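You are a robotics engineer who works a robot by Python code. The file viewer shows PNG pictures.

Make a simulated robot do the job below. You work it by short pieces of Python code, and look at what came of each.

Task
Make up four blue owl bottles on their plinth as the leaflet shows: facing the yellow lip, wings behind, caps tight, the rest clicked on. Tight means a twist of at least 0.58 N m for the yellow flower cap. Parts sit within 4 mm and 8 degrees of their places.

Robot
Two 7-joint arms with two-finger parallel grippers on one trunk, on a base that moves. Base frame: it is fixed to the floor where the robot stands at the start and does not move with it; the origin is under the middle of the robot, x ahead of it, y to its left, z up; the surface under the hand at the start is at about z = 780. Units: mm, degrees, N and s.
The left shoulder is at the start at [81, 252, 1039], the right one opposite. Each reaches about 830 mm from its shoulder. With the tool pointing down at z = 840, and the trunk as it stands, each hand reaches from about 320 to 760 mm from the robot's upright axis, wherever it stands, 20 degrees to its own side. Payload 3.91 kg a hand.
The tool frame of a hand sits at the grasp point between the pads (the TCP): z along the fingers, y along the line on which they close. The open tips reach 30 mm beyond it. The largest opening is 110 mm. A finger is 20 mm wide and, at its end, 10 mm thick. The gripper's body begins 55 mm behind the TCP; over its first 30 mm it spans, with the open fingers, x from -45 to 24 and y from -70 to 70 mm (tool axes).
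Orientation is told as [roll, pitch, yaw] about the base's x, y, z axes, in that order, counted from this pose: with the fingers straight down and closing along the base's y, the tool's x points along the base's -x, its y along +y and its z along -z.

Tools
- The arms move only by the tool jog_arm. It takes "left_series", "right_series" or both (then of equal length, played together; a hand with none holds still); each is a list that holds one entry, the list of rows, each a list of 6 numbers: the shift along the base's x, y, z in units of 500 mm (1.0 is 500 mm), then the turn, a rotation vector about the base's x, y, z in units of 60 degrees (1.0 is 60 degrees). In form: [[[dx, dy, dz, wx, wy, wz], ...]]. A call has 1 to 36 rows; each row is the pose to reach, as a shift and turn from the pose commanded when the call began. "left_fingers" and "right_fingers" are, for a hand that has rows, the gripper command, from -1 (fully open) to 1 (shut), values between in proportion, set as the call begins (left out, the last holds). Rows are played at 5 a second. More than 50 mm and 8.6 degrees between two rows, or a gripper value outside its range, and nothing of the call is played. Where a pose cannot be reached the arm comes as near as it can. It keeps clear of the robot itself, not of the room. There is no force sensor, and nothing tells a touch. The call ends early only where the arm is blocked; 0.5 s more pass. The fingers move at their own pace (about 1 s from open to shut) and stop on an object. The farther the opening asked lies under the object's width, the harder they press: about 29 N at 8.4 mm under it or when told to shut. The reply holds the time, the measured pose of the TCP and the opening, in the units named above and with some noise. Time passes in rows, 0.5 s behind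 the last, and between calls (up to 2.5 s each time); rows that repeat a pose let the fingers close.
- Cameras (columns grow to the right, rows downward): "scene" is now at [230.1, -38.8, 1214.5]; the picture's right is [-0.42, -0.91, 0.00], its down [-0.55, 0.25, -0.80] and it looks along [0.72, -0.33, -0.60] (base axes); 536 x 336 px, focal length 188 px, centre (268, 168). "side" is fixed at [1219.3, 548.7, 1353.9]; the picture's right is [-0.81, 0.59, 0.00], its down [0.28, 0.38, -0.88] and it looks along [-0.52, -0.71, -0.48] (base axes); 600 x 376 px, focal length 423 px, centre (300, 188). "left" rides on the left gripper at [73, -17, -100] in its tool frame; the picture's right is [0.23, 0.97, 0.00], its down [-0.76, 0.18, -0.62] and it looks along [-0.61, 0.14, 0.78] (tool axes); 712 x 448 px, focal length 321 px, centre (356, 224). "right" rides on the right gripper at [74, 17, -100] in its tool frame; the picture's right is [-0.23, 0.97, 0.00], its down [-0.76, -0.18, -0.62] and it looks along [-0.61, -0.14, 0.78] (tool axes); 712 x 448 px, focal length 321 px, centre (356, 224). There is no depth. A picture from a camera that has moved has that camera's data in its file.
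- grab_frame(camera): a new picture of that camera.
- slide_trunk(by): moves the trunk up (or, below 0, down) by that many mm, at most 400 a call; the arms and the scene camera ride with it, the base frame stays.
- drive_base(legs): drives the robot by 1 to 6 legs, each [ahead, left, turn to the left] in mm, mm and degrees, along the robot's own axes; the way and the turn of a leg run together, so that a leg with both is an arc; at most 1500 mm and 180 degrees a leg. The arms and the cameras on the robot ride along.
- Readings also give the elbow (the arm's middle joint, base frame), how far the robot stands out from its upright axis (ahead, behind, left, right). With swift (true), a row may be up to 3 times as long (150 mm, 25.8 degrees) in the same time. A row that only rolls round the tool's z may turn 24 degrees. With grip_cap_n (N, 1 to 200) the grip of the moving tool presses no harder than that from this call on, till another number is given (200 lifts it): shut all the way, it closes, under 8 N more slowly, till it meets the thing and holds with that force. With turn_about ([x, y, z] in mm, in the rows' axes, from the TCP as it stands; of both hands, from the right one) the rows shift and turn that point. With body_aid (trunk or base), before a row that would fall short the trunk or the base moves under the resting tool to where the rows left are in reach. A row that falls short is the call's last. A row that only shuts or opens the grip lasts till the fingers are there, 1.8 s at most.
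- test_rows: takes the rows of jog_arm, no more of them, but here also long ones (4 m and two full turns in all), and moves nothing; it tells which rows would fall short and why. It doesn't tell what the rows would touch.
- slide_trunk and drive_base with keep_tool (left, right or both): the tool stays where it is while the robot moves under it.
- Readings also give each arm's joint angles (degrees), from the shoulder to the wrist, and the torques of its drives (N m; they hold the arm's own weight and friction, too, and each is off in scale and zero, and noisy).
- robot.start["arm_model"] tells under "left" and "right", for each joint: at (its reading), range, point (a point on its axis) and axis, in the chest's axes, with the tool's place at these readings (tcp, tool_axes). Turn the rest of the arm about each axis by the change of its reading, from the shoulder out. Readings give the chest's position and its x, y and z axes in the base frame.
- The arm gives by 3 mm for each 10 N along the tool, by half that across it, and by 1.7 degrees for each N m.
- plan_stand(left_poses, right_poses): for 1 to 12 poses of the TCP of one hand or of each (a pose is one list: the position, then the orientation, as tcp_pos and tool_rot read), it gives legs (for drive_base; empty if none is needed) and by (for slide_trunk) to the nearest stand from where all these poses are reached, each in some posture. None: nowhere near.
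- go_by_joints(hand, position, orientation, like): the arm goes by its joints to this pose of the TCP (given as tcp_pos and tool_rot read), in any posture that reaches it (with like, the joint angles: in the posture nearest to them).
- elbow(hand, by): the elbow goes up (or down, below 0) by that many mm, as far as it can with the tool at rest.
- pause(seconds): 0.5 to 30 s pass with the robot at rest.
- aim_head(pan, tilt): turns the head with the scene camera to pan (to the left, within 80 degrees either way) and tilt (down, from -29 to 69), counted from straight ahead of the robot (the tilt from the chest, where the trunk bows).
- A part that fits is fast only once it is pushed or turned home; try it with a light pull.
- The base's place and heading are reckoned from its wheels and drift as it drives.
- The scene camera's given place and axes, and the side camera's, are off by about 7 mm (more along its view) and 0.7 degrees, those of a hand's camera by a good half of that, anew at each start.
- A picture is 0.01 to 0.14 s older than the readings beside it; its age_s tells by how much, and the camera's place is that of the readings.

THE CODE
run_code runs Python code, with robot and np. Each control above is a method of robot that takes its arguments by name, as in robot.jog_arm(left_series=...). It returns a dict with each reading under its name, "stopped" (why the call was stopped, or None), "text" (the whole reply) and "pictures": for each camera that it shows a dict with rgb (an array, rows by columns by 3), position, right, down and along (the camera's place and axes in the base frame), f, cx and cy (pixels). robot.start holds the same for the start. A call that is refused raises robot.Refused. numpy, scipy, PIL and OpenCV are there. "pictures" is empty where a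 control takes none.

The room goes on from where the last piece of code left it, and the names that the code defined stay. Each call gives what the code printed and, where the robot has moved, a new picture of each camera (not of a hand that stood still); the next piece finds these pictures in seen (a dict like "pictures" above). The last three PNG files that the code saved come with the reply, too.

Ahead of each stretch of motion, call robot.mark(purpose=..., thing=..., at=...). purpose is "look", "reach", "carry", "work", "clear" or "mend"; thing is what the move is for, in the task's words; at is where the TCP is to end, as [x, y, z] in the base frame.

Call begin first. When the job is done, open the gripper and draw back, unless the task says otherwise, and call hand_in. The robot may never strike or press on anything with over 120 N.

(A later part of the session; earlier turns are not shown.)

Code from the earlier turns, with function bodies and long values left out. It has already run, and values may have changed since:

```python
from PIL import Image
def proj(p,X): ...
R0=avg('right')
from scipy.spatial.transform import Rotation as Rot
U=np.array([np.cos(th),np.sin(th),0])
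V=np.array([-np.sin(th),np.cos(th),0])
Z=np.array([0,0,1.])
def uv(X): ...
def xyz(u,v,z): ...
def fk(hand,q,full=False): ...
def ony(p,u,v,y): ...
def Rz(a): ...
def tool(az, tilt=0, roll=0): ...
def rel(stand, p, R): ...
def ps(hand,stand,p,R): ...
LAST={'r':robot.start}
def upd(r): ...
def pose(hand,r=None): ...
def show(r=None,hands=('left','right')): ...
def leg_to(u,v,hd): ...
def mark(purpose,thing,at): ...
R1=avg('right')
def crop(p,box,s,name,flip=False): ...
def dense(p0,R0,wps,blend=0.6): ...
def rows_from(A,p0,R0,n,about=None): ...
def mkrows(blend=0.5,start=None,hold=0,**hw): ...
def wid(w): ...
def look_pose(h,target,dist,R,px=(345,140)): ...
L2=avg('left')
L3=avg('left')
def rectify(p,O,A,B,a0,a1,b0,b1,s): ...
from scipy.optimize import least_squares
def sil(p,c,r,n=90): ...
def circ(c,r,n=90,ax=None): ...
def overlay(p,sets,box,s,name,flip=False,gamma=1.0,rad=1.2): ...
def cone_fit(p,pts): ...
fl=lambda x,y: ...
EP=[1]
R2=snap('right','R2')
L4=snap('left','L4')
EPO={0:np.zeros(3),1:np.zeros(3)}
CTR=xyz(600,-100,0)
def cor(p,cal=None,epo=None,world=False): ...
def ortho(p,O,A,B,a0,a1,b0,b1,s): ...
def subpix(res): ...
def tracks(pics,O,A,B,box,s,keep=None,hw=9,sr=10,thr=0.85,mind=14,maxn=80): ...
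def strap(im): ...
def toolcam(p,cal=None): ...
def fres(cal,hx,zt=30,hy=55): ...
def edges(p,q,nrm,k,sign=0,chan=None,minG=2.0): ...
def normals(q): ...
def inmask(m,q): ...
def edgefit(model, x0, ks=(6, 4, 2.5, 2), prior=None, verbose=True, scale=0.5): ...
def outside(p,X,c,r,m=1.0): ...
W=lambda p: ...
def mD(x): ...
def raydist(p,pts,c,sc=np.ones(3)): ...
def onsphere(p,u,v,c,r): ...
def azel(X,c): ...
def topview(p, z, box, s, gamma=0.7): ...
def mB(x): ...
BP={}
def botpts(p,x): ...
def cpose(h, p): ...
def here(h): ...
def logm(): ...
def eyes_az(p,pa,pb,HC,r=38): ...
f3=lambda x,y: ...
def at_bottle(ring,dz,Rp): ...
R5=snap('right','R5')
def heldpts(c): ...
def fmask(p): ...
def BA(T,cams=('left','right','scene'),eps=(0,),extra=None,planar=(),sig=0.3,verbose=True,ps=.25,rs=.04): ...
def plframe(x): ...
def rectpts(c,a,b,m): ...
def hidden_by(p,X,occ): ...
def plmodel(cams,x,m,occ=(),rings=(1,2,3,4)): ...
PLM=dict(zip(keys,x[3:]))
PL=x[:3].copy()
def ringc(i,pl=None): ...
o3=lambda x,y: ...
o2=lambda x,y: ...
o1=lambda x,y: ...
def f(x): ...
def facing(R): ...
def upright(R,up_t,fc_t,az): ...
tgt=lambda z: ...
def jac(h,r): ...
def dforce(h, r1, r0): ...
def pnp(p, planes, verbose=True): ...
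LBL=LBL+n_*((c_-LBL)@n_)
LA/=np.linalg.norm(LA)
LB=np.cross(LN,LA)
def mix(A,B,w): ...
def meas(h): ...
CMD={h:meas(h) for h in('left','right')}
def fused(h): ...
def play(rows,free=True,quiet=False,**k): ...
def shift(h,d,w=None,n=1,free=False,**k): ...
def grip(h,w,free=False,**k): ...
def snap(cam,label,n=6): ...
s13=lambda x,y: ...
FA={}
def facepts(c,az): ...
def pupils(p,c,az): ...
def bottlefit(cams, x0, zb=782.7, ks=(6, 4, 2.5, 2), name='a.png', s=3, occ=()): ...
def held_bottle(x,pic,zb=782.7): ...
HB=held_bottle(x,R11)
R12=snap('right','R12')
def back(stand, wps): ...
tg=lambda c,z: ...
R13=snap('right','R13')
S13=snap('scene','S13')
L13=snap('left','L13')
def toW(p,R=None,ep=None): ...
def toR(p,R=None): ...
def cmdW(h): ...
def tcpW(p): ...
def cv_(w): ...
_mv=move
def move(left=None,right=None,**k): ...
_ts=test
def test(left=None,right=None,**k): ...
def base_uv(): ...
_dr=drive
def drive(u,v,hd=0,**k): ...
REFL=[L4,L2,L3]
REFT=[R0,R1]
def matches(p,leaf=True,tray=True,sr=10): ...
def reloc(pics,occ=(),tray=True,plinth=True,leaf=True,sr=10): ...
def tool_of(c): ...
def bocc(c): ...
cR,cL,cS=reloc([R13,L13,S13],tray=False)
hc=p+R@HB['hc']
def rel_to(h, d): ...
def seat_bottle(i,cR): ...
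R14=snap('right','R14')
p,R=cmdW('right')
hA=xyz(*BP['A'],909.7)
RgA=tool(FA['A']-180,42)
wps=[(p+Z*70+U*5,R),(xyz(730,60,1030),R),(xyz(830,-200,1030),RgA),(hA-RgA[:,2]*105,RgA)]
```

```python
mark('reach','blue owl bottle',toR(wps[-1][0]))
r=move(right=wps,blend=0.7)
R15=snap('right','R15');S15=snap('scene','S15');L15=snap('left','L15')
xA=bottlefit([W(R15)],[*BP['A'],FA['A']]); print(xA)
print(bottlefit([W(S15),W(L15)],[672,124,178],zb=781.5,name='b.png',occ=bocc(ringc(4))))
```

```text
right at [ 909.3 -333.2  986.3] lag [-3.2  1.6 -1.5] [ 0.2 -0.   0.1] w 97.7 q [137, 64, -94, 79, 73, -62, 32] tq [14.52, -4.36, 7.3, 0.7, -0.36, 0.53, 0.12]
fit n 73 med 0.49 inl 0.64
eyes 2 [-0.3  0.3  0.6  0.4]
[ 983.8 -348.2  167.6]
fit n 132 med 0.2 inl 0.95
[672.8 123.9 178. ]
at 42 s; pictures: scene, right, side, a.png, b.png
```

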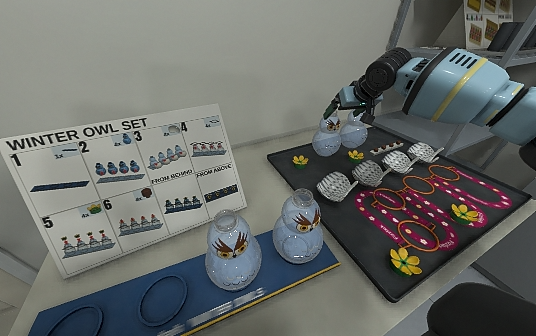

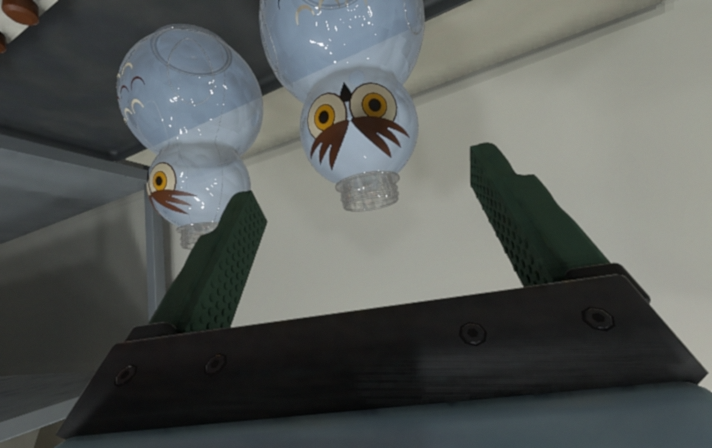

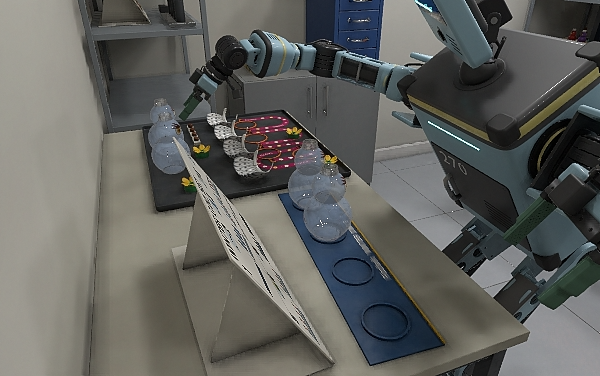

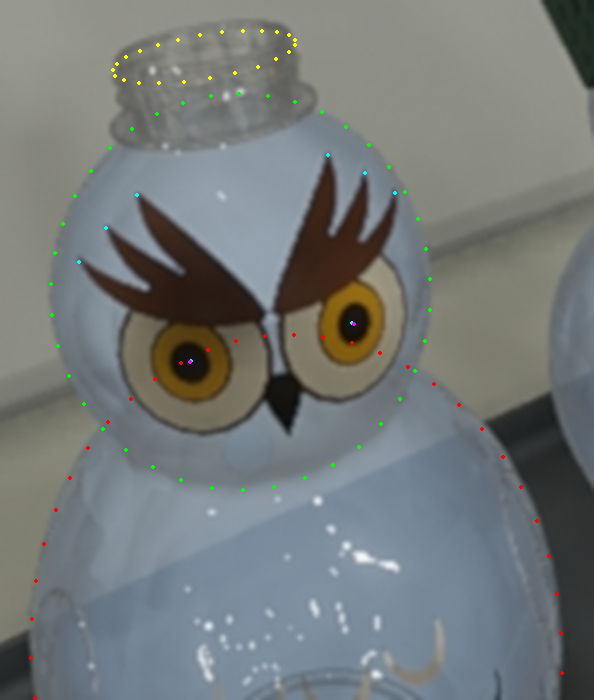

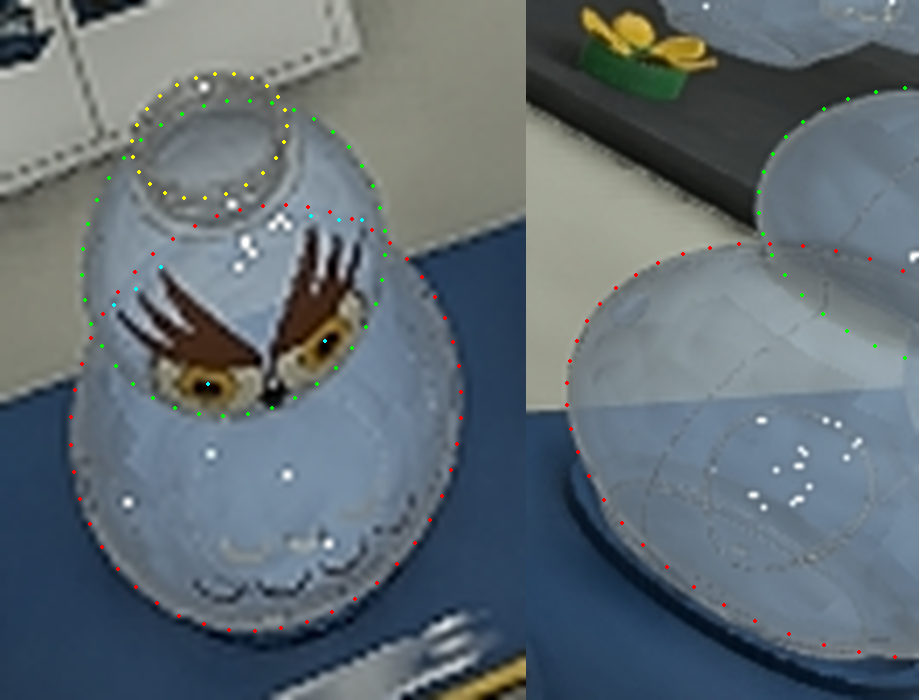

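```python
def take_bottle(x,tilt):
    global HB
    h=xyz(x[0],x[1],909.7); Rg=tool(x[2]-180,tilt); g=h-Rg[:,2]*11
    mark('reach','blue owl bottle',toR(g))
    move(right=[(g-Rg[:,2]*40,Rg),(g,Rg,22)])
    pic=snap('right','Rg'); x=bottlefit([W(pic)],x); p,R=tcpW(pic); hc=R.T@(xyz(x[0],x[1],909.7)-p); print(x,'head in tool',hc)
    HB=dict(hc=hc*[1,0,1],up=R.T@Z,fc=R.T@Rz(x[2])@U)
    if abs(hc[0])<4 and abs(hc[1])<3: grip('right',0,free=True)
take_bottle(xA,42)
p,R=cmdW('right'); Rp=upright(R,HB['up'],HB['fc'],180+PL[2])
tg=lambda c,z:c*[1,1,0]+Z*z-Rp@HB['hc']
out=[(p+Z*50-U*20,R,30),(xyz(880,-270,1050),R),(xyz(800,-110,1112),Rp)]
inn=[(xyz(740,150,1112),Rp),(tg(ringc(2),1060)+U*35,Rp),(tg(ringc(2),970)+U*5,Rp),(tg(ringc(2),930),Rp,22)]
test(right=out+back((230,325),inn+[(tg(ringc(2),905),Rp)]))
```

```text
right at [ 979.2 -350.4  918.7] lag [2.7 0.3 0.9] [ 0.1  0.  -0.3] w 97.7 q [127, 52, -92, 55, 78, -52, 21] tq [18.09, -2.03, 5.77, 1.55, -0.19, 0.6, 0.11]
fit n 63 med 0.61 inl 0.54
eyes 2 [0.4 5.4 1.7 5. ]
[ 983.5 -348.6  167.6] head in tool [ 2.1 -1.1 10. ]
  right at [ 978.8 -350.2  919.9] lag [1.3 0.3 1.7] [ 0.  -0.  -0.2] w 70.7 q [127, 52, -92, 55, 77, -52, 21] tq [18.21, -1.93, 6.07, 0.69, -0.08, 0.46, 0.12]
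22 rows: every row is in reach
at 45 s; pictures: scene, right, side, a.png
```

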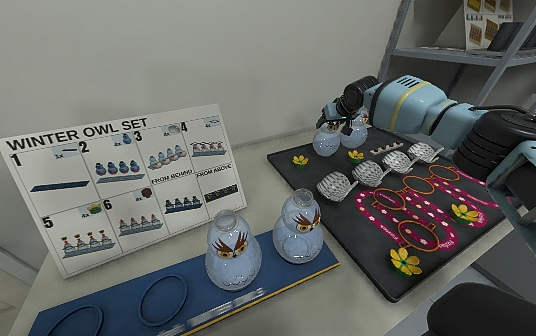

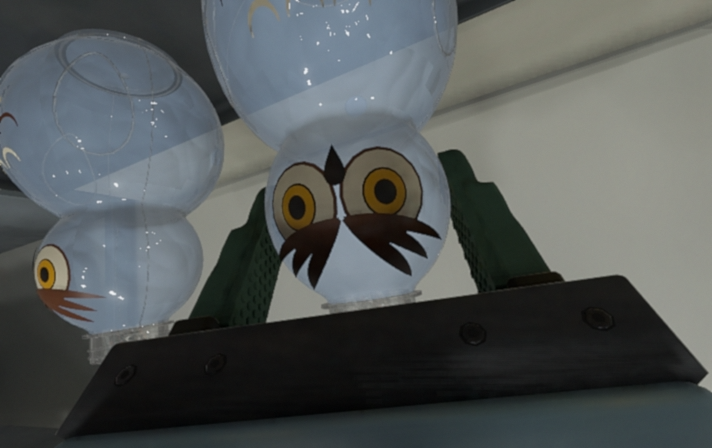

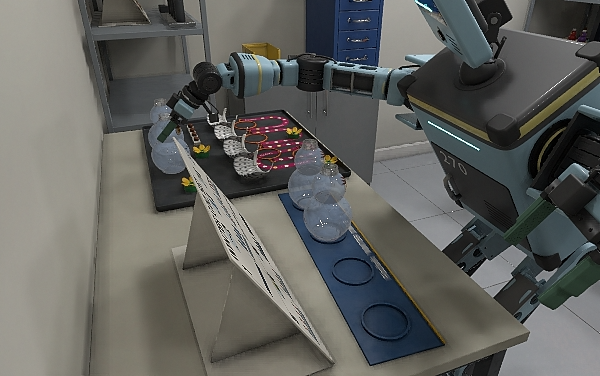

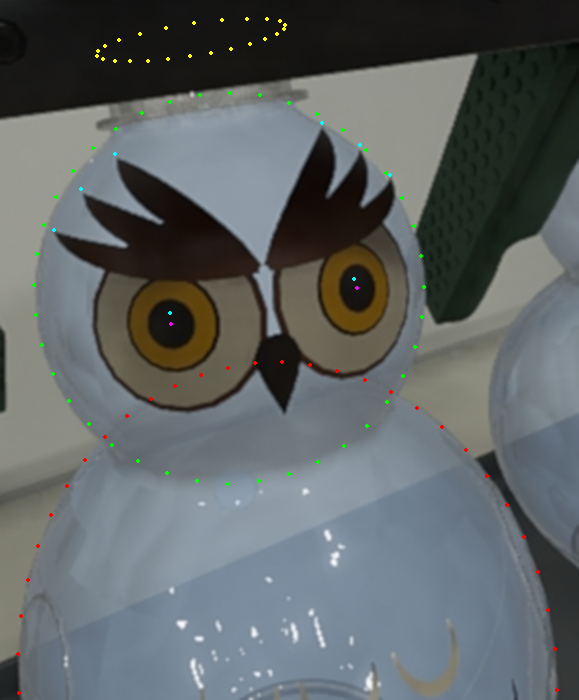

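```python
HB['hc']=HB['hc']-HB['up']*1.3
mark('carry','blue owl bottle',toR(tg(ringc(2),930)))
r=move(right=out,blend=0.7)
drive(230,325)
r=move(right=inn,blend=0.7)
R16=snap('right','R16');S16=snap('scene','S16');L16=snap('left','L16')
R16['hide']=R13['hide']; S16['hide']=S13['hide']; L16['hide']=L13['hide']
cR,cL,cS=reloc([R16,L16,S16],tray=False,occ=bocc(ringc(3))+bocc(ringc(4)))
p,R=tool_of(cR); print('foot',uv(p+R@(HB['hc']-HB['up']*127)),'ring',uv(ringc(2)))
print(bottlefit([cR],[672.8,123.9,178],zb=781.5,name=None))
hc=p+R@HB['hc']; overlay(cL,[circ(ringc(2)+Z*788.4,41.2),sil(cL,hc-Z*76.2,55.6),circ(hc-Z*127,35)],(0,0,200,190),5,'a.png',gamma=0.7)
```

```text
right at [ 799.8 -113.9 1112. ] lag [-0.4 -0.1 -0. ] [-0.   0.2 -0. ] w 70.3 q [151, 57, -87, 110, 79, -86, 55] tq [13.3, -5.32, 6.52, -2.35, -0.64, 0.15, 0.09]
base [228.1 319.5   0. ] -0.3999999999999986 stopped None {'left': array([ 588.6,  718.1, 1039.7]), 'right': array([ 794.6,   19.8, 1111.8])}
  right at [671.7 266.4 940.1] lag [-1.1  1.1  1.2] [-0.2 -0.1  0.2] w 70.3 q [143, 21, -99, 132, 64, -94, 115] tq [13.72, -0.35, 6.17, -1.14, -0.61, -0.73, 0.13]
   R16 pts 12 0.07 edges 3 0.03 shift [-0.6  0.7 -0.5] [0.15, 0.06, 0.07]
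   L16 pts 2 0.17 edges 95 0.16 shift [ 1.  -0.2 -0.2] [0.01, 0.09, 0.02]
   S16 pts 61 0.19 edges 27 0.12 shift [-0.5 -0.6  1.1] [-0.01, -0.11, 0.02]
epoch 3 [1.85, 5.16, 0.07] base (array([227.9, 325. ]), np.float64(-0.3303679743071938))
foot [676.4 272.4 801.9] ring [677.3 268.7   0. ]
fit n 47 med 0.41 inl 0.66
[673.7 123.9 178. ]
at 53 s; pictures: scene, right, left, side, a.png
```

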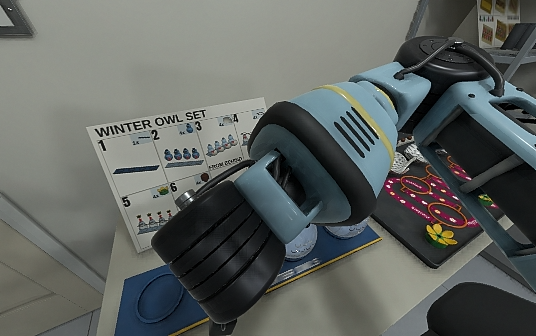

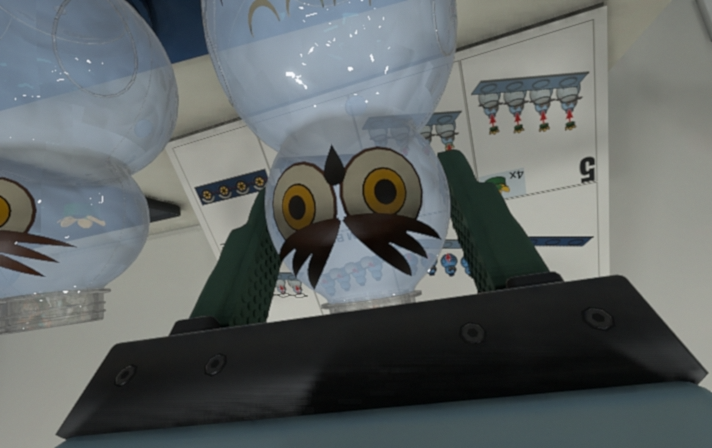

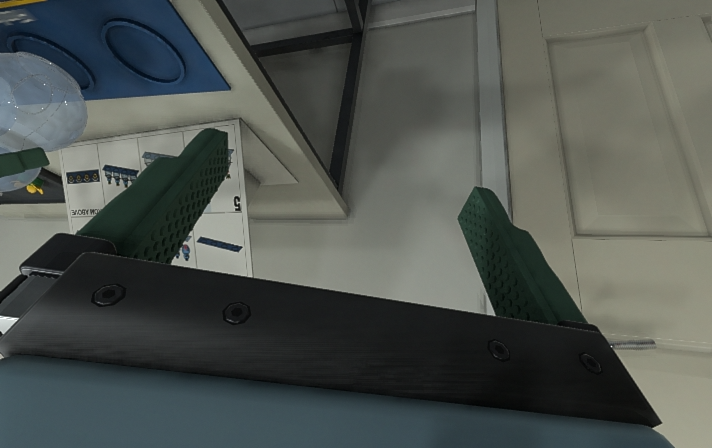

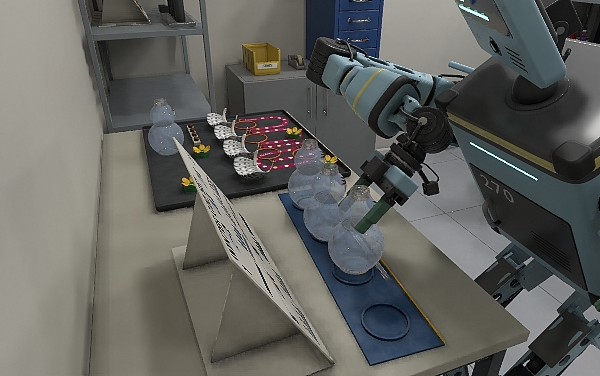

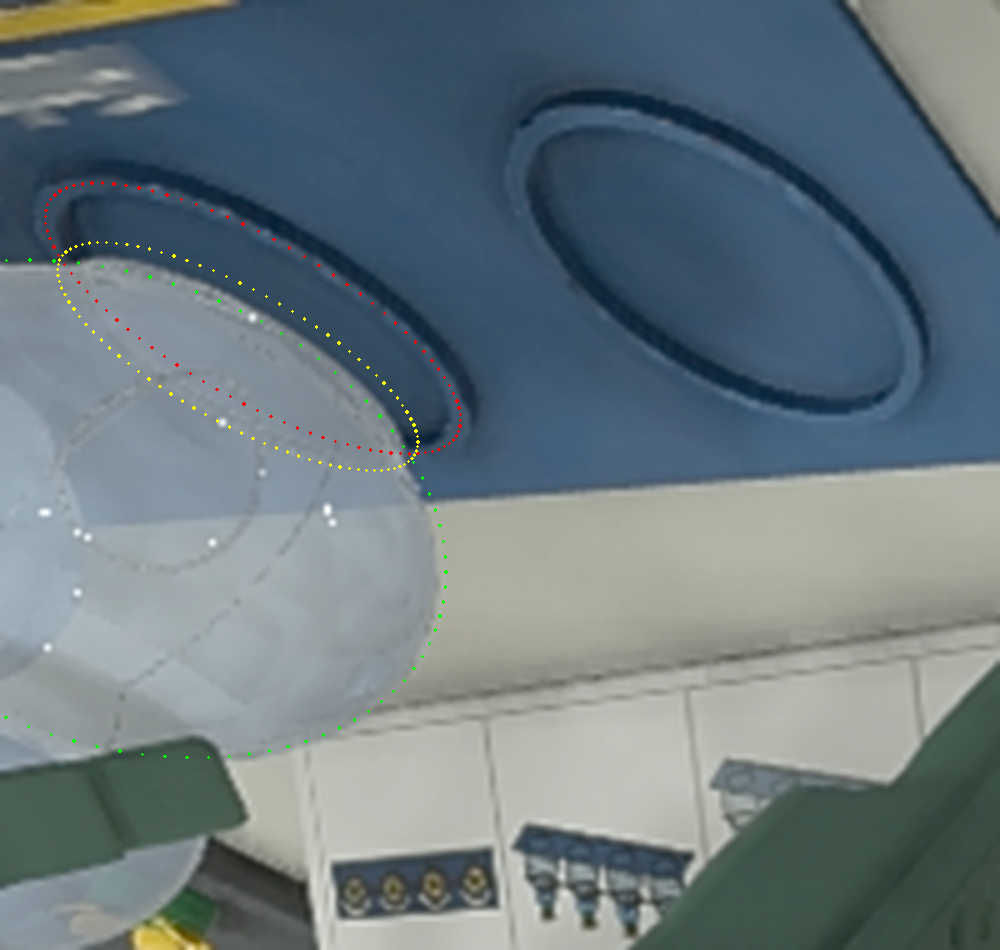

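```python
def seat_bottle(i,cR,extra=(0,0)):
    p,R=tool_of(cR); ft=p+R@(HB['hc']-HB['up']*127); lag=meas('right')[0]-CMD['right'][0]
    d=ringc(i)+Z*781.5-ft+0.8*lag*[1,1,0]+xyz(*extra,0); dh=d*[1,1,0]
    mark('carry','blue owl bottle',toR(p+d))
    r0=LAST['r']
    r=move(right=[rel_to('right',dh+Z*(792-ft[2]))+(12,),rel_to('right',d-Z*2.5)+(8,)],blend=0.3,free=False)
    p,R=toW(*meas('right')); h=p+R@HB['hc']; print('head',uv(h),'force',dforce('right',r,r0))
    if h[2]<911.5:
        mark('clear','blue owl bottle',CMD['right'][0]); grip('right',98,free=True)
seat_bottle(2,cR,(0.6,0))
p,R=cmdW('right'); hB=xyz(989,-494.4,909.7); RgB=tool(21.8-6,45)
out=[(p+Z*70+U*5,R),(xyz(725,200,1030),R),(xyz(790,20,1030),R)]
inn=[(hB-RgB[:,2]*165+Z*10,RgB),(hB-RgB[:,2]*105,RgB)]
for st in((290,80),(270,40),(250,0)):
    test(right=out+back(st,inn+[(hB-RgB[:,2]*11,RgB),(hB-RgB[:,2]*11+Z*60-U*20,RgB)]))
```

```text
right at [672.9 263.  919.4] lag [-0.4  0.5  3. ] [ 0.1 -0.3  0.2] w 70.3 q [141, 21, -101, 133, 60, -93, 116] tq [11.46, -0.1, 4.62, 0.27, 0.22, -0.51, 0.14]
head [678.  268.3 909.3] force [-2.6 -3.3 -4.8  0.4 -0.1  0.3]
  right at [673.2 263.1 916.7] lag [-0.1  0.6  0.4] [0.3 0.2 0.2] w 98.7 q [141, 21, -101, 133, 60, -93, 116] tq [13.22, -0.07, 6.1, -0.93, -0.62, -0.61, 0.09]
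23 rows: every row is in reach
22 rows: every row is in reach
21 rows: every row is in reach
at 54 s; pictures: scene, right, side
```

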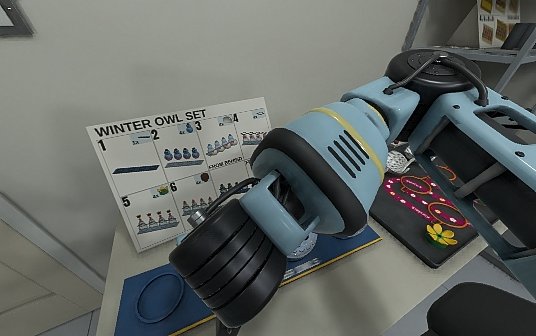

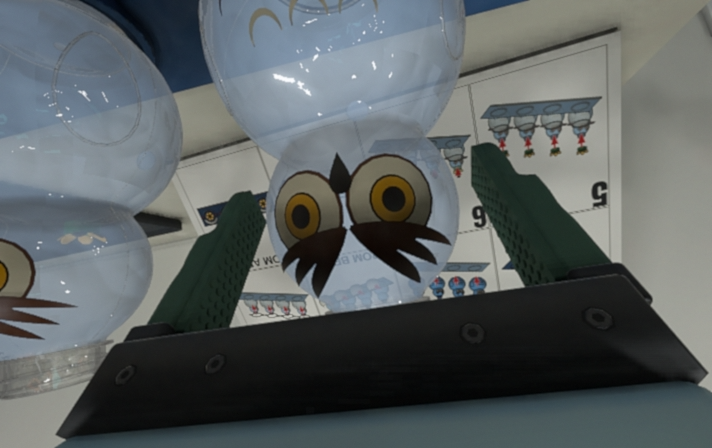

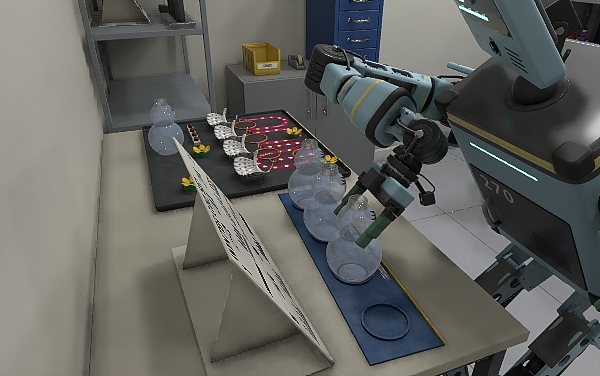

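```python
mark('reach','blue owl bottle',toR(inn[-1][0]))
r=move(right=out,blend=0.7)
drive(270,60)
r=move(right=inn,blend=0.7)
R17=snap('right','R17');S17=snap('scene','S17');L17=snap('left','L17')
S17['hide']=[[(340,80),(536,20),(536,190),(400,130),(340,130)]]
occ=bocc(ringc(2))+bocc(ringc(3))+bocc(ringc(4))
cL,cS=reloc([L17,S17],occ=occ)
xB=bottlefit([W(R17)],[989,-494.4,201]); print(xB)
print(bottlefit([cS,cL],[677,268,178],zb=781.5,name='b.png',occ=bocc(ringc(3))))
```

```text
right at [ 789.    13.4 1031.1] lag [-0.8 -0.9  1.1] [0.2 0.2 0.1] w 98.7 q [145, 63, -92, 118, 72, -78, 59] tq [12.39, -4.91, 6.93, -1.29, -0.74, 0.05, 0.09]
base [267.9  53.9   0. ] -0.10000000000000142 stopped None {'left': array([ 628. ,  451.8, 1038.9]), 'right': array([ 830.7, -252.7, 1032.9])}
  right at [ 915.9 -522.6  985. ] lag [-0.8 -2.1  1.1] [-0.1  0.1  0. ] w 98.7 q [132, 71, -89, 66, 106, -58, -24] tq [13.28, -3.69, 6.86, 1.67, 0.31, 0.66, 0.1]
   L17 pts 89 0.17 edges 40 0.17 shift [-0.5  0.3 -1.2] [0.01, -0.07, -0.03]
   S17 pts 189 0.2 edges 19 0.28 shift [ 0.5 -0.3  0.8] [0.05, 0.13, -0.02]
epoch 4 [2.98, 0.47, 0.18] base (array([270.3,  53.8]), np.float64(0.08453479744963277))
fit n 68 med 0.35 inl 0.76
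eyes 2 [-0.3  0.9  0.9  0.7]
[ 989.1 -492.2  201.7]
fit n 72 med 0.28 inl 0.88
eyes 1 [-0.4  1.7]
[678.3 270.2 178.3]
at 63 s; pictures: scene, right, left, side, a.png
```

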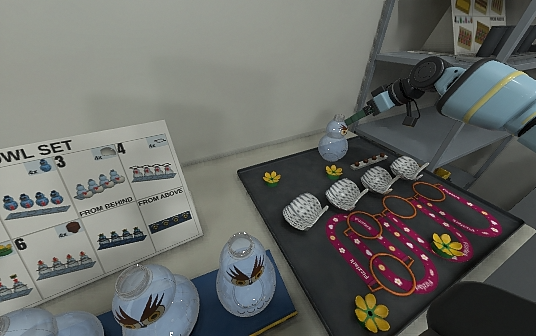

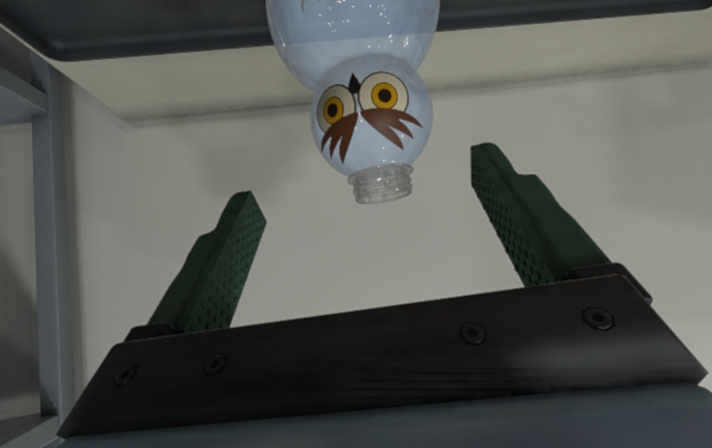

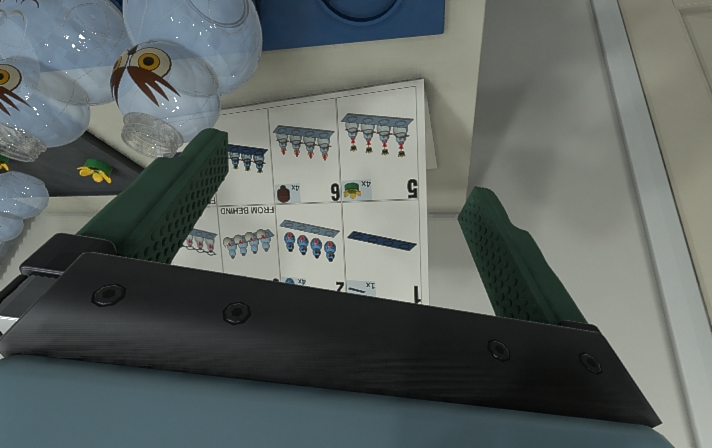

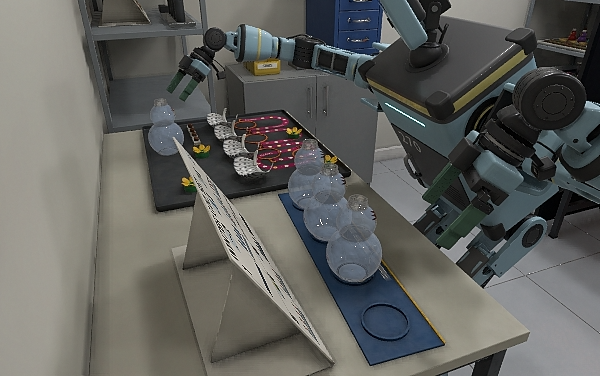

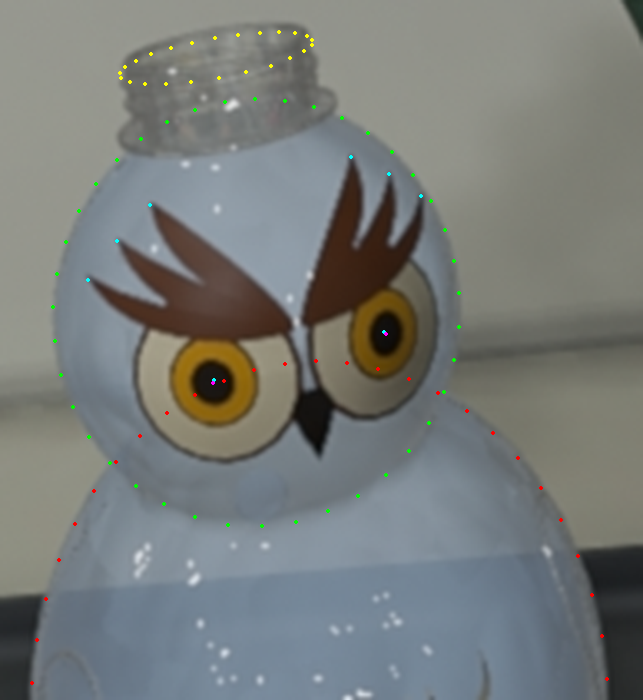

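```python
take_bottle(xB,45)
p,R=cmdW('right'); Rp=upright(R,HB['up'],HB['fc'],180+PL[2])
out=[(p+Z*60-U*25,R,30),(xyz(900,-400,1050),Rz(-12)@R),(xyz(815,-230,1112),Rp)]
inn=[(xyz(740,300,1112),Rp),(tg(ringc(1),1060)+U*35,Rp),(tg(ringc(1),970)+U*5,Rp),(tg(ringc(1),930),Rp,22)]
test(right=out+back((230,465),inn+[(tg(ringc(1),905),Rp)]))
```

```text
right at [ 978.8 -496.8  916.2] lag [ 0.9  0.8 -1.3] [ 0.   0.1 -0.1] w 98.7 q [121, 57, -85, 47, 114, -55, -40] tq [16.69, 0.0, 5.62, 1.74, 0.43, 0.5, 0.12]
fit n 72 med 0.52 inl 0.54
eyes 2 [-0.2  3.4  1.2  1.7]
[ 988.6 -492.4  201.5] head in tool [ 0.3 -0.3  9.3]
  right at [ 978.8 -497.4  916.4] lag [ 0.6 -0.1 -0.7] [ 0.   0.1 -0.1] w 69.1 q [121, 57, -85, 47, 114, -55, -40] tq [16.93, -0.8, 5.65, 1.46, 0.56, 0.4, 0.1]
23 rows: every row is in reach
at 65 s; pictures: scene, right, side, a.png
```

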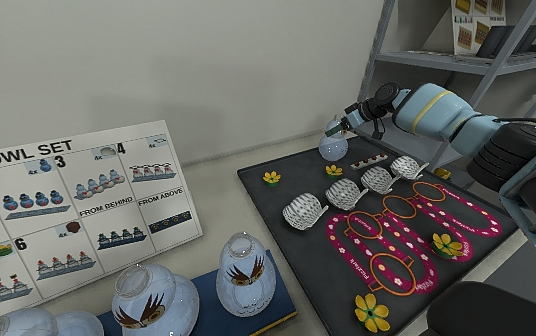

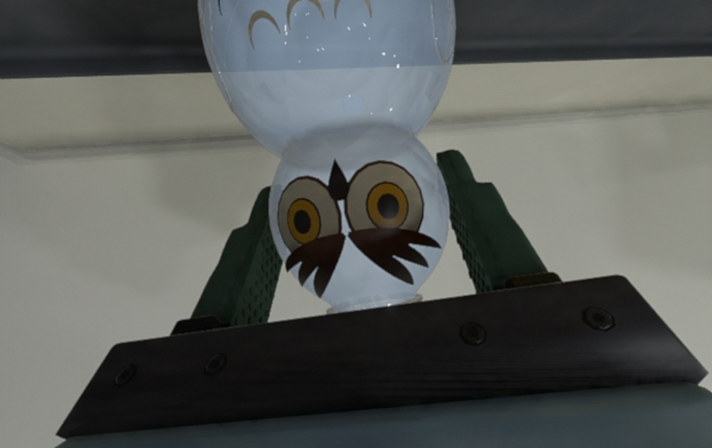

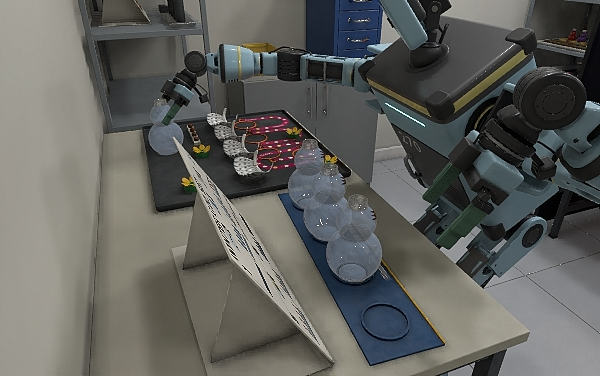

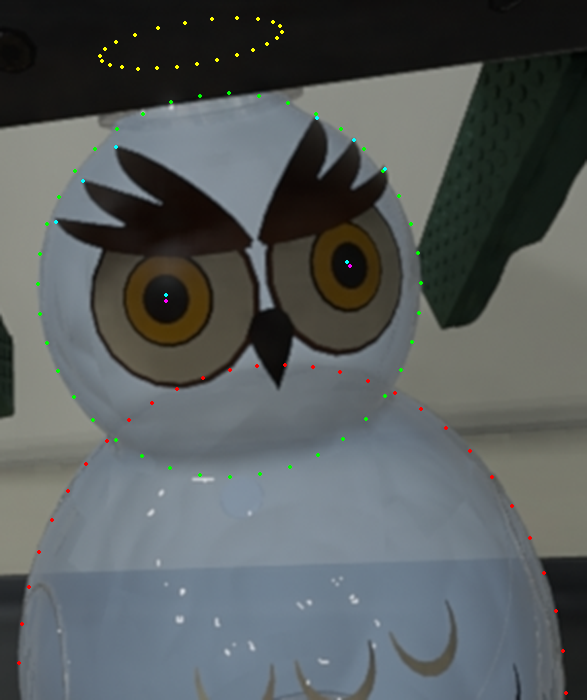

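```python
HB['hc']=HB['hc']-HB['up']*0.7
mark('carry','blue owl bottle',toR(tg(ringc(1),930)))
r=move(right=out,blend=0.7)
drive(225,465)
r=move(right=inn,blend=0.7)
R18=snap('right','R18');S18=snap('scene','S18');L18=snap('left','L18')
R18['hide']=R13['hide']; S18['hide']=S13['hide']; L18['hide']=L13['hide']
occ=bocc(ringc(1))+bocc(ringc(2))+bocc(ringc(3))+bocc(ringc(4))
cR,cL,cS=reloc([R18,L18,S18],tray=False,occ=occ,sr=14)
p,R=tool_of(cR); print('foot',uv(p+R@(HB['hc']-HB['up']*127)),'ring',uv(ringc(1)))
print(bottlefit([cR],[678,269.5,178],zb=781.5,name=None))
hc=p+R@HB['hc']; overlay(cL,[circ(ringc(1)+Z*788.4,41.2),sil(cL,hc-Z*76.2,55.6),circ(hc-Z*127,35),rectpts(*plframe(PL),PLM)[0]],(0,0,200,190),5,'a.png',gamma=0.7)
```

```text
right at [ 808.7 -231.7 1112.1] lag [-3.2  0.2  0.1] [-0.2 -0.3 -0. ] w 69.2 q [151, 59, -85, 118, 77, -87, 60] tq [12.52, -5.21, 6.23, -2.61, -0.63, 0.3, 0.05]
base [246.5 295.1   0. ] -0.10000000000000142 stopped stopped in leg 1: the robot was blocked (the scanner: something stands in the base's way); the commanded pose is now the measured one {'left': array([ 602.2,  696.3, 1038.9]), 'right': array([ 784.6,   13.3, 1111.8])}
  right at [675.1 411.2 938.9] lag [-0.3  0.4  2.1] [ 0.   0.1 -0.1] w 69.2 q [141, -10, -96, 106, 64, -98, 118] tq [12.91, 2.22, 6.78, -1.61, -0.66, -0.91, 0.04]
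   R18 pts 18 0.25 edges 1 0.08 shift [-0.4  0.7 -0.9] [0.04, 0.04, -0.01]
   L18 pts 2 0.2 edges 36 0.25 shift [ 0.4 -0.7  0.4] [-0.02, 0.05, 0.03]
   S18 pts 0  edges 0  shift [0. 0. 0.] [0.0, 0.0, 0.0]
epoch 5 [2.66, 2.95, 0.25] base (array([246.5, 297.1]), np.float64(0.1526222502890348))
foot [680.4 415.7 802.9] ring [682.9 412.1   0. ]
fit n 47 med 0.36 inl 0.83
[679.  269.9 178. ]
at 80 s; pictures: scene, right, left, side, a.png
```

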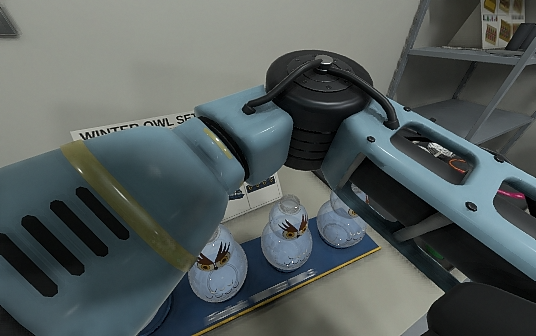

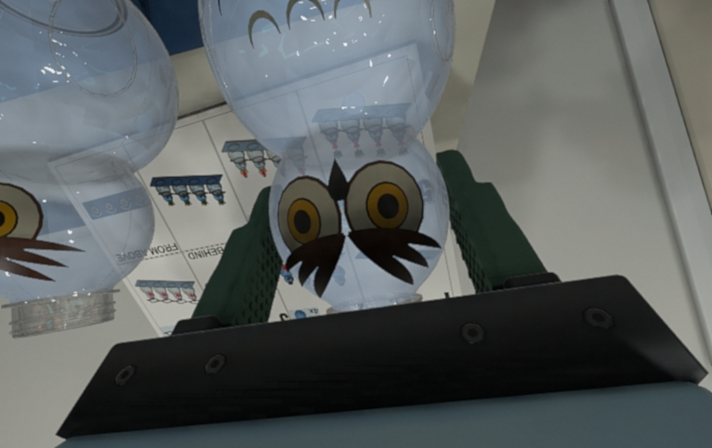

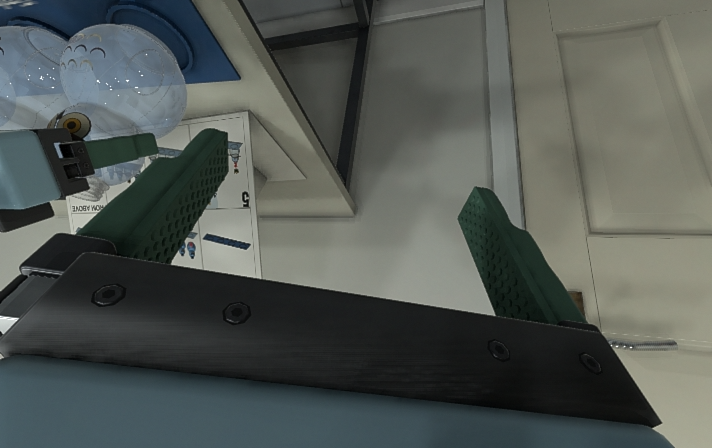

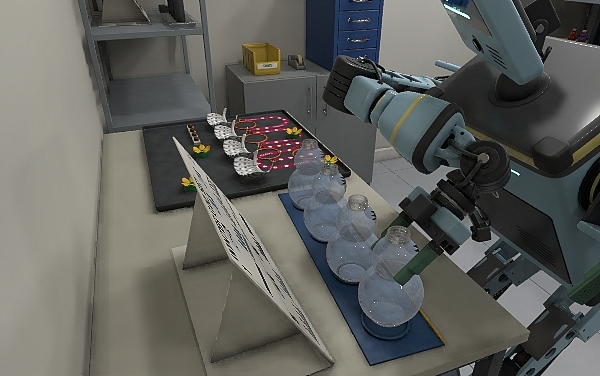

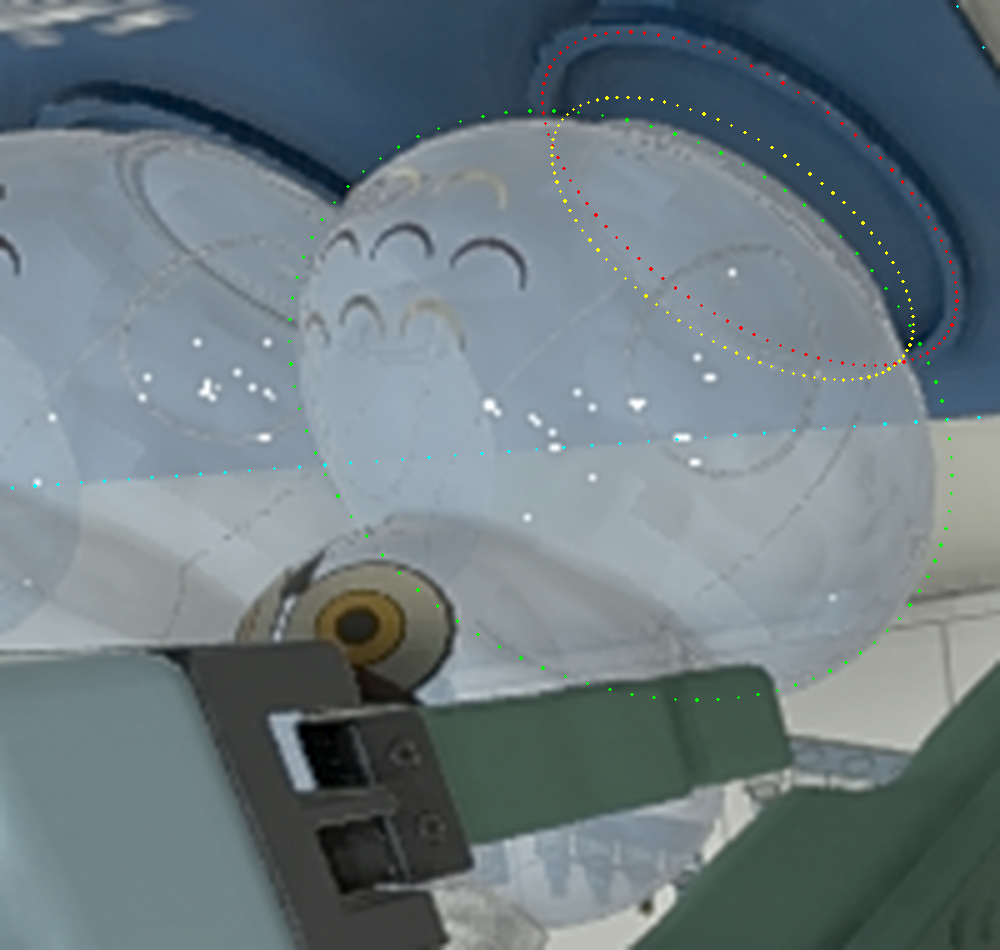

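```python
def drive(u,v,hd=0,**k):
    w=uv(toR(xyz(u,v,0))); r=_dr(w[0],w[1],hd-EPO[EP[0]][2],**k)
    assert not r['stopped'],r['stopped']
    return r
seat_bottle(1,cR,(0.5,0))
R19=snap('right','R19');L19=snap('left','L19')
print(bottlefit([W(R19)],[683,412,178],zb=781.5,name='a.png'))
```

```text
right at [677.4 408.  917.5] lag [-0.7  0.3  4. ] [-0.1 -0.3 -0.1] w 69.2 q [139, -10, -98, 107, 62, -97, 119] tq [9.38, 0.72, 4.59, -0.44, 0.45, 0.68, 0.09]
head [683.3 411.6 910.1] force [  0.    1.3 -10.2   0.4   0.3   0.4]
  right at [677.7 407.1 912.7] lag [-0.5 -0.6 -0.9] [ 0.1  0.2 -0.1] w 97.9 q [138, -9, -99, 107, 62, -97, 119] tq [13.4, 2.22, 6.89, -0.69, -0.63, -0.87, 0.06]
fit n 74 med 0.61 inl 0.55
eyes 2 [-1.1 -1.3  0.8 -1.7]
[688.  409.5 177.9]
at 81 s; pictures: scene, right, side, a.png
```

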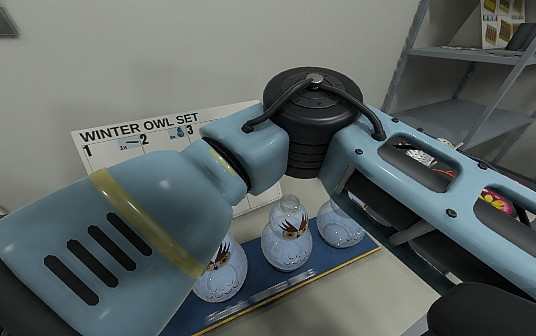

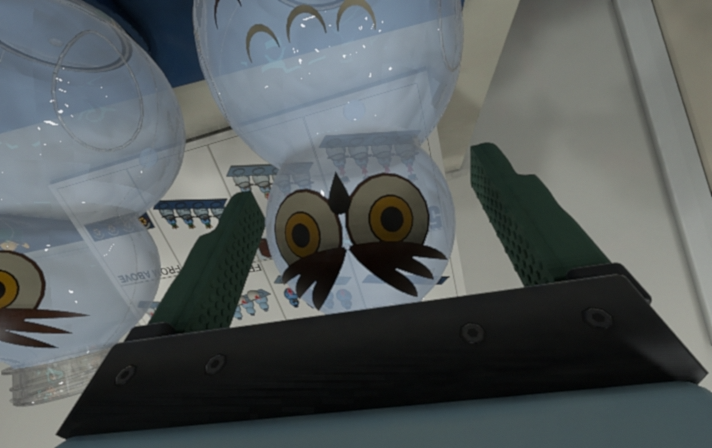

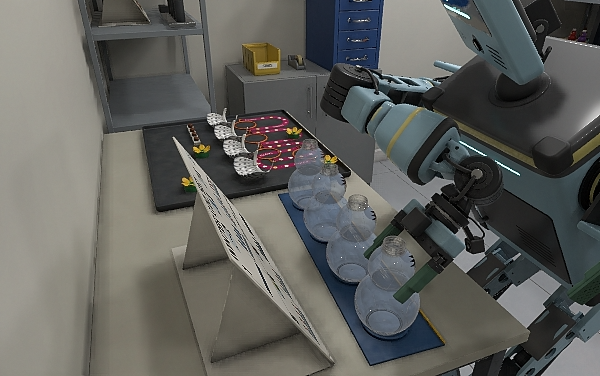

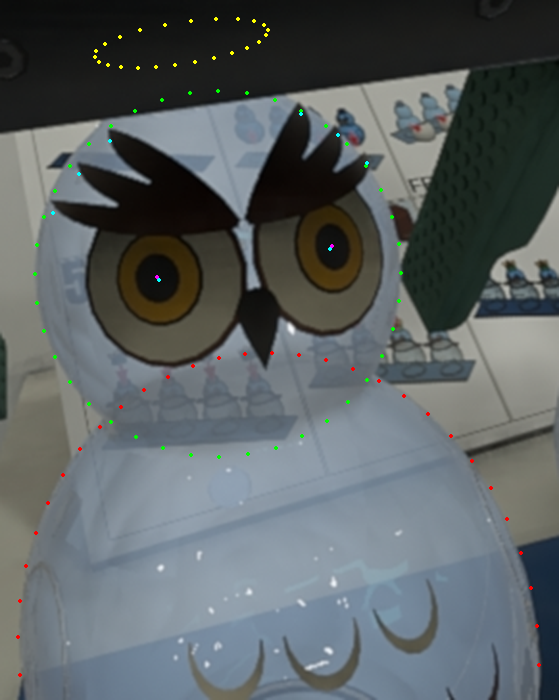

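```python
def panel(items,H,name,gamma=0.8):
    ims=[]
    for p,bx,*sets in items:
        im=overlay(p,sets[0] if sets else [],bx,H/(bx[3]-bx[1]),None,p['cam'] in('left','right'),gamma=gamma,rad=1.3); ims.append(np.array(im.resize((im.width,H))))
    Image.fromarray(np.hstack(ims)).save(name)
panel([(R5,(0,165,255,290))],800,'a.png')
panel([(R1,(235,205,350,300)),(R1,(350,185,475,280))],700,'b.png')
panel([(R2,(345,155,460,245)),(R2,(585,95,712,200))],700,'c.png')
```

```text
at 81 s; pictures: a.png, b.png, c.png
```

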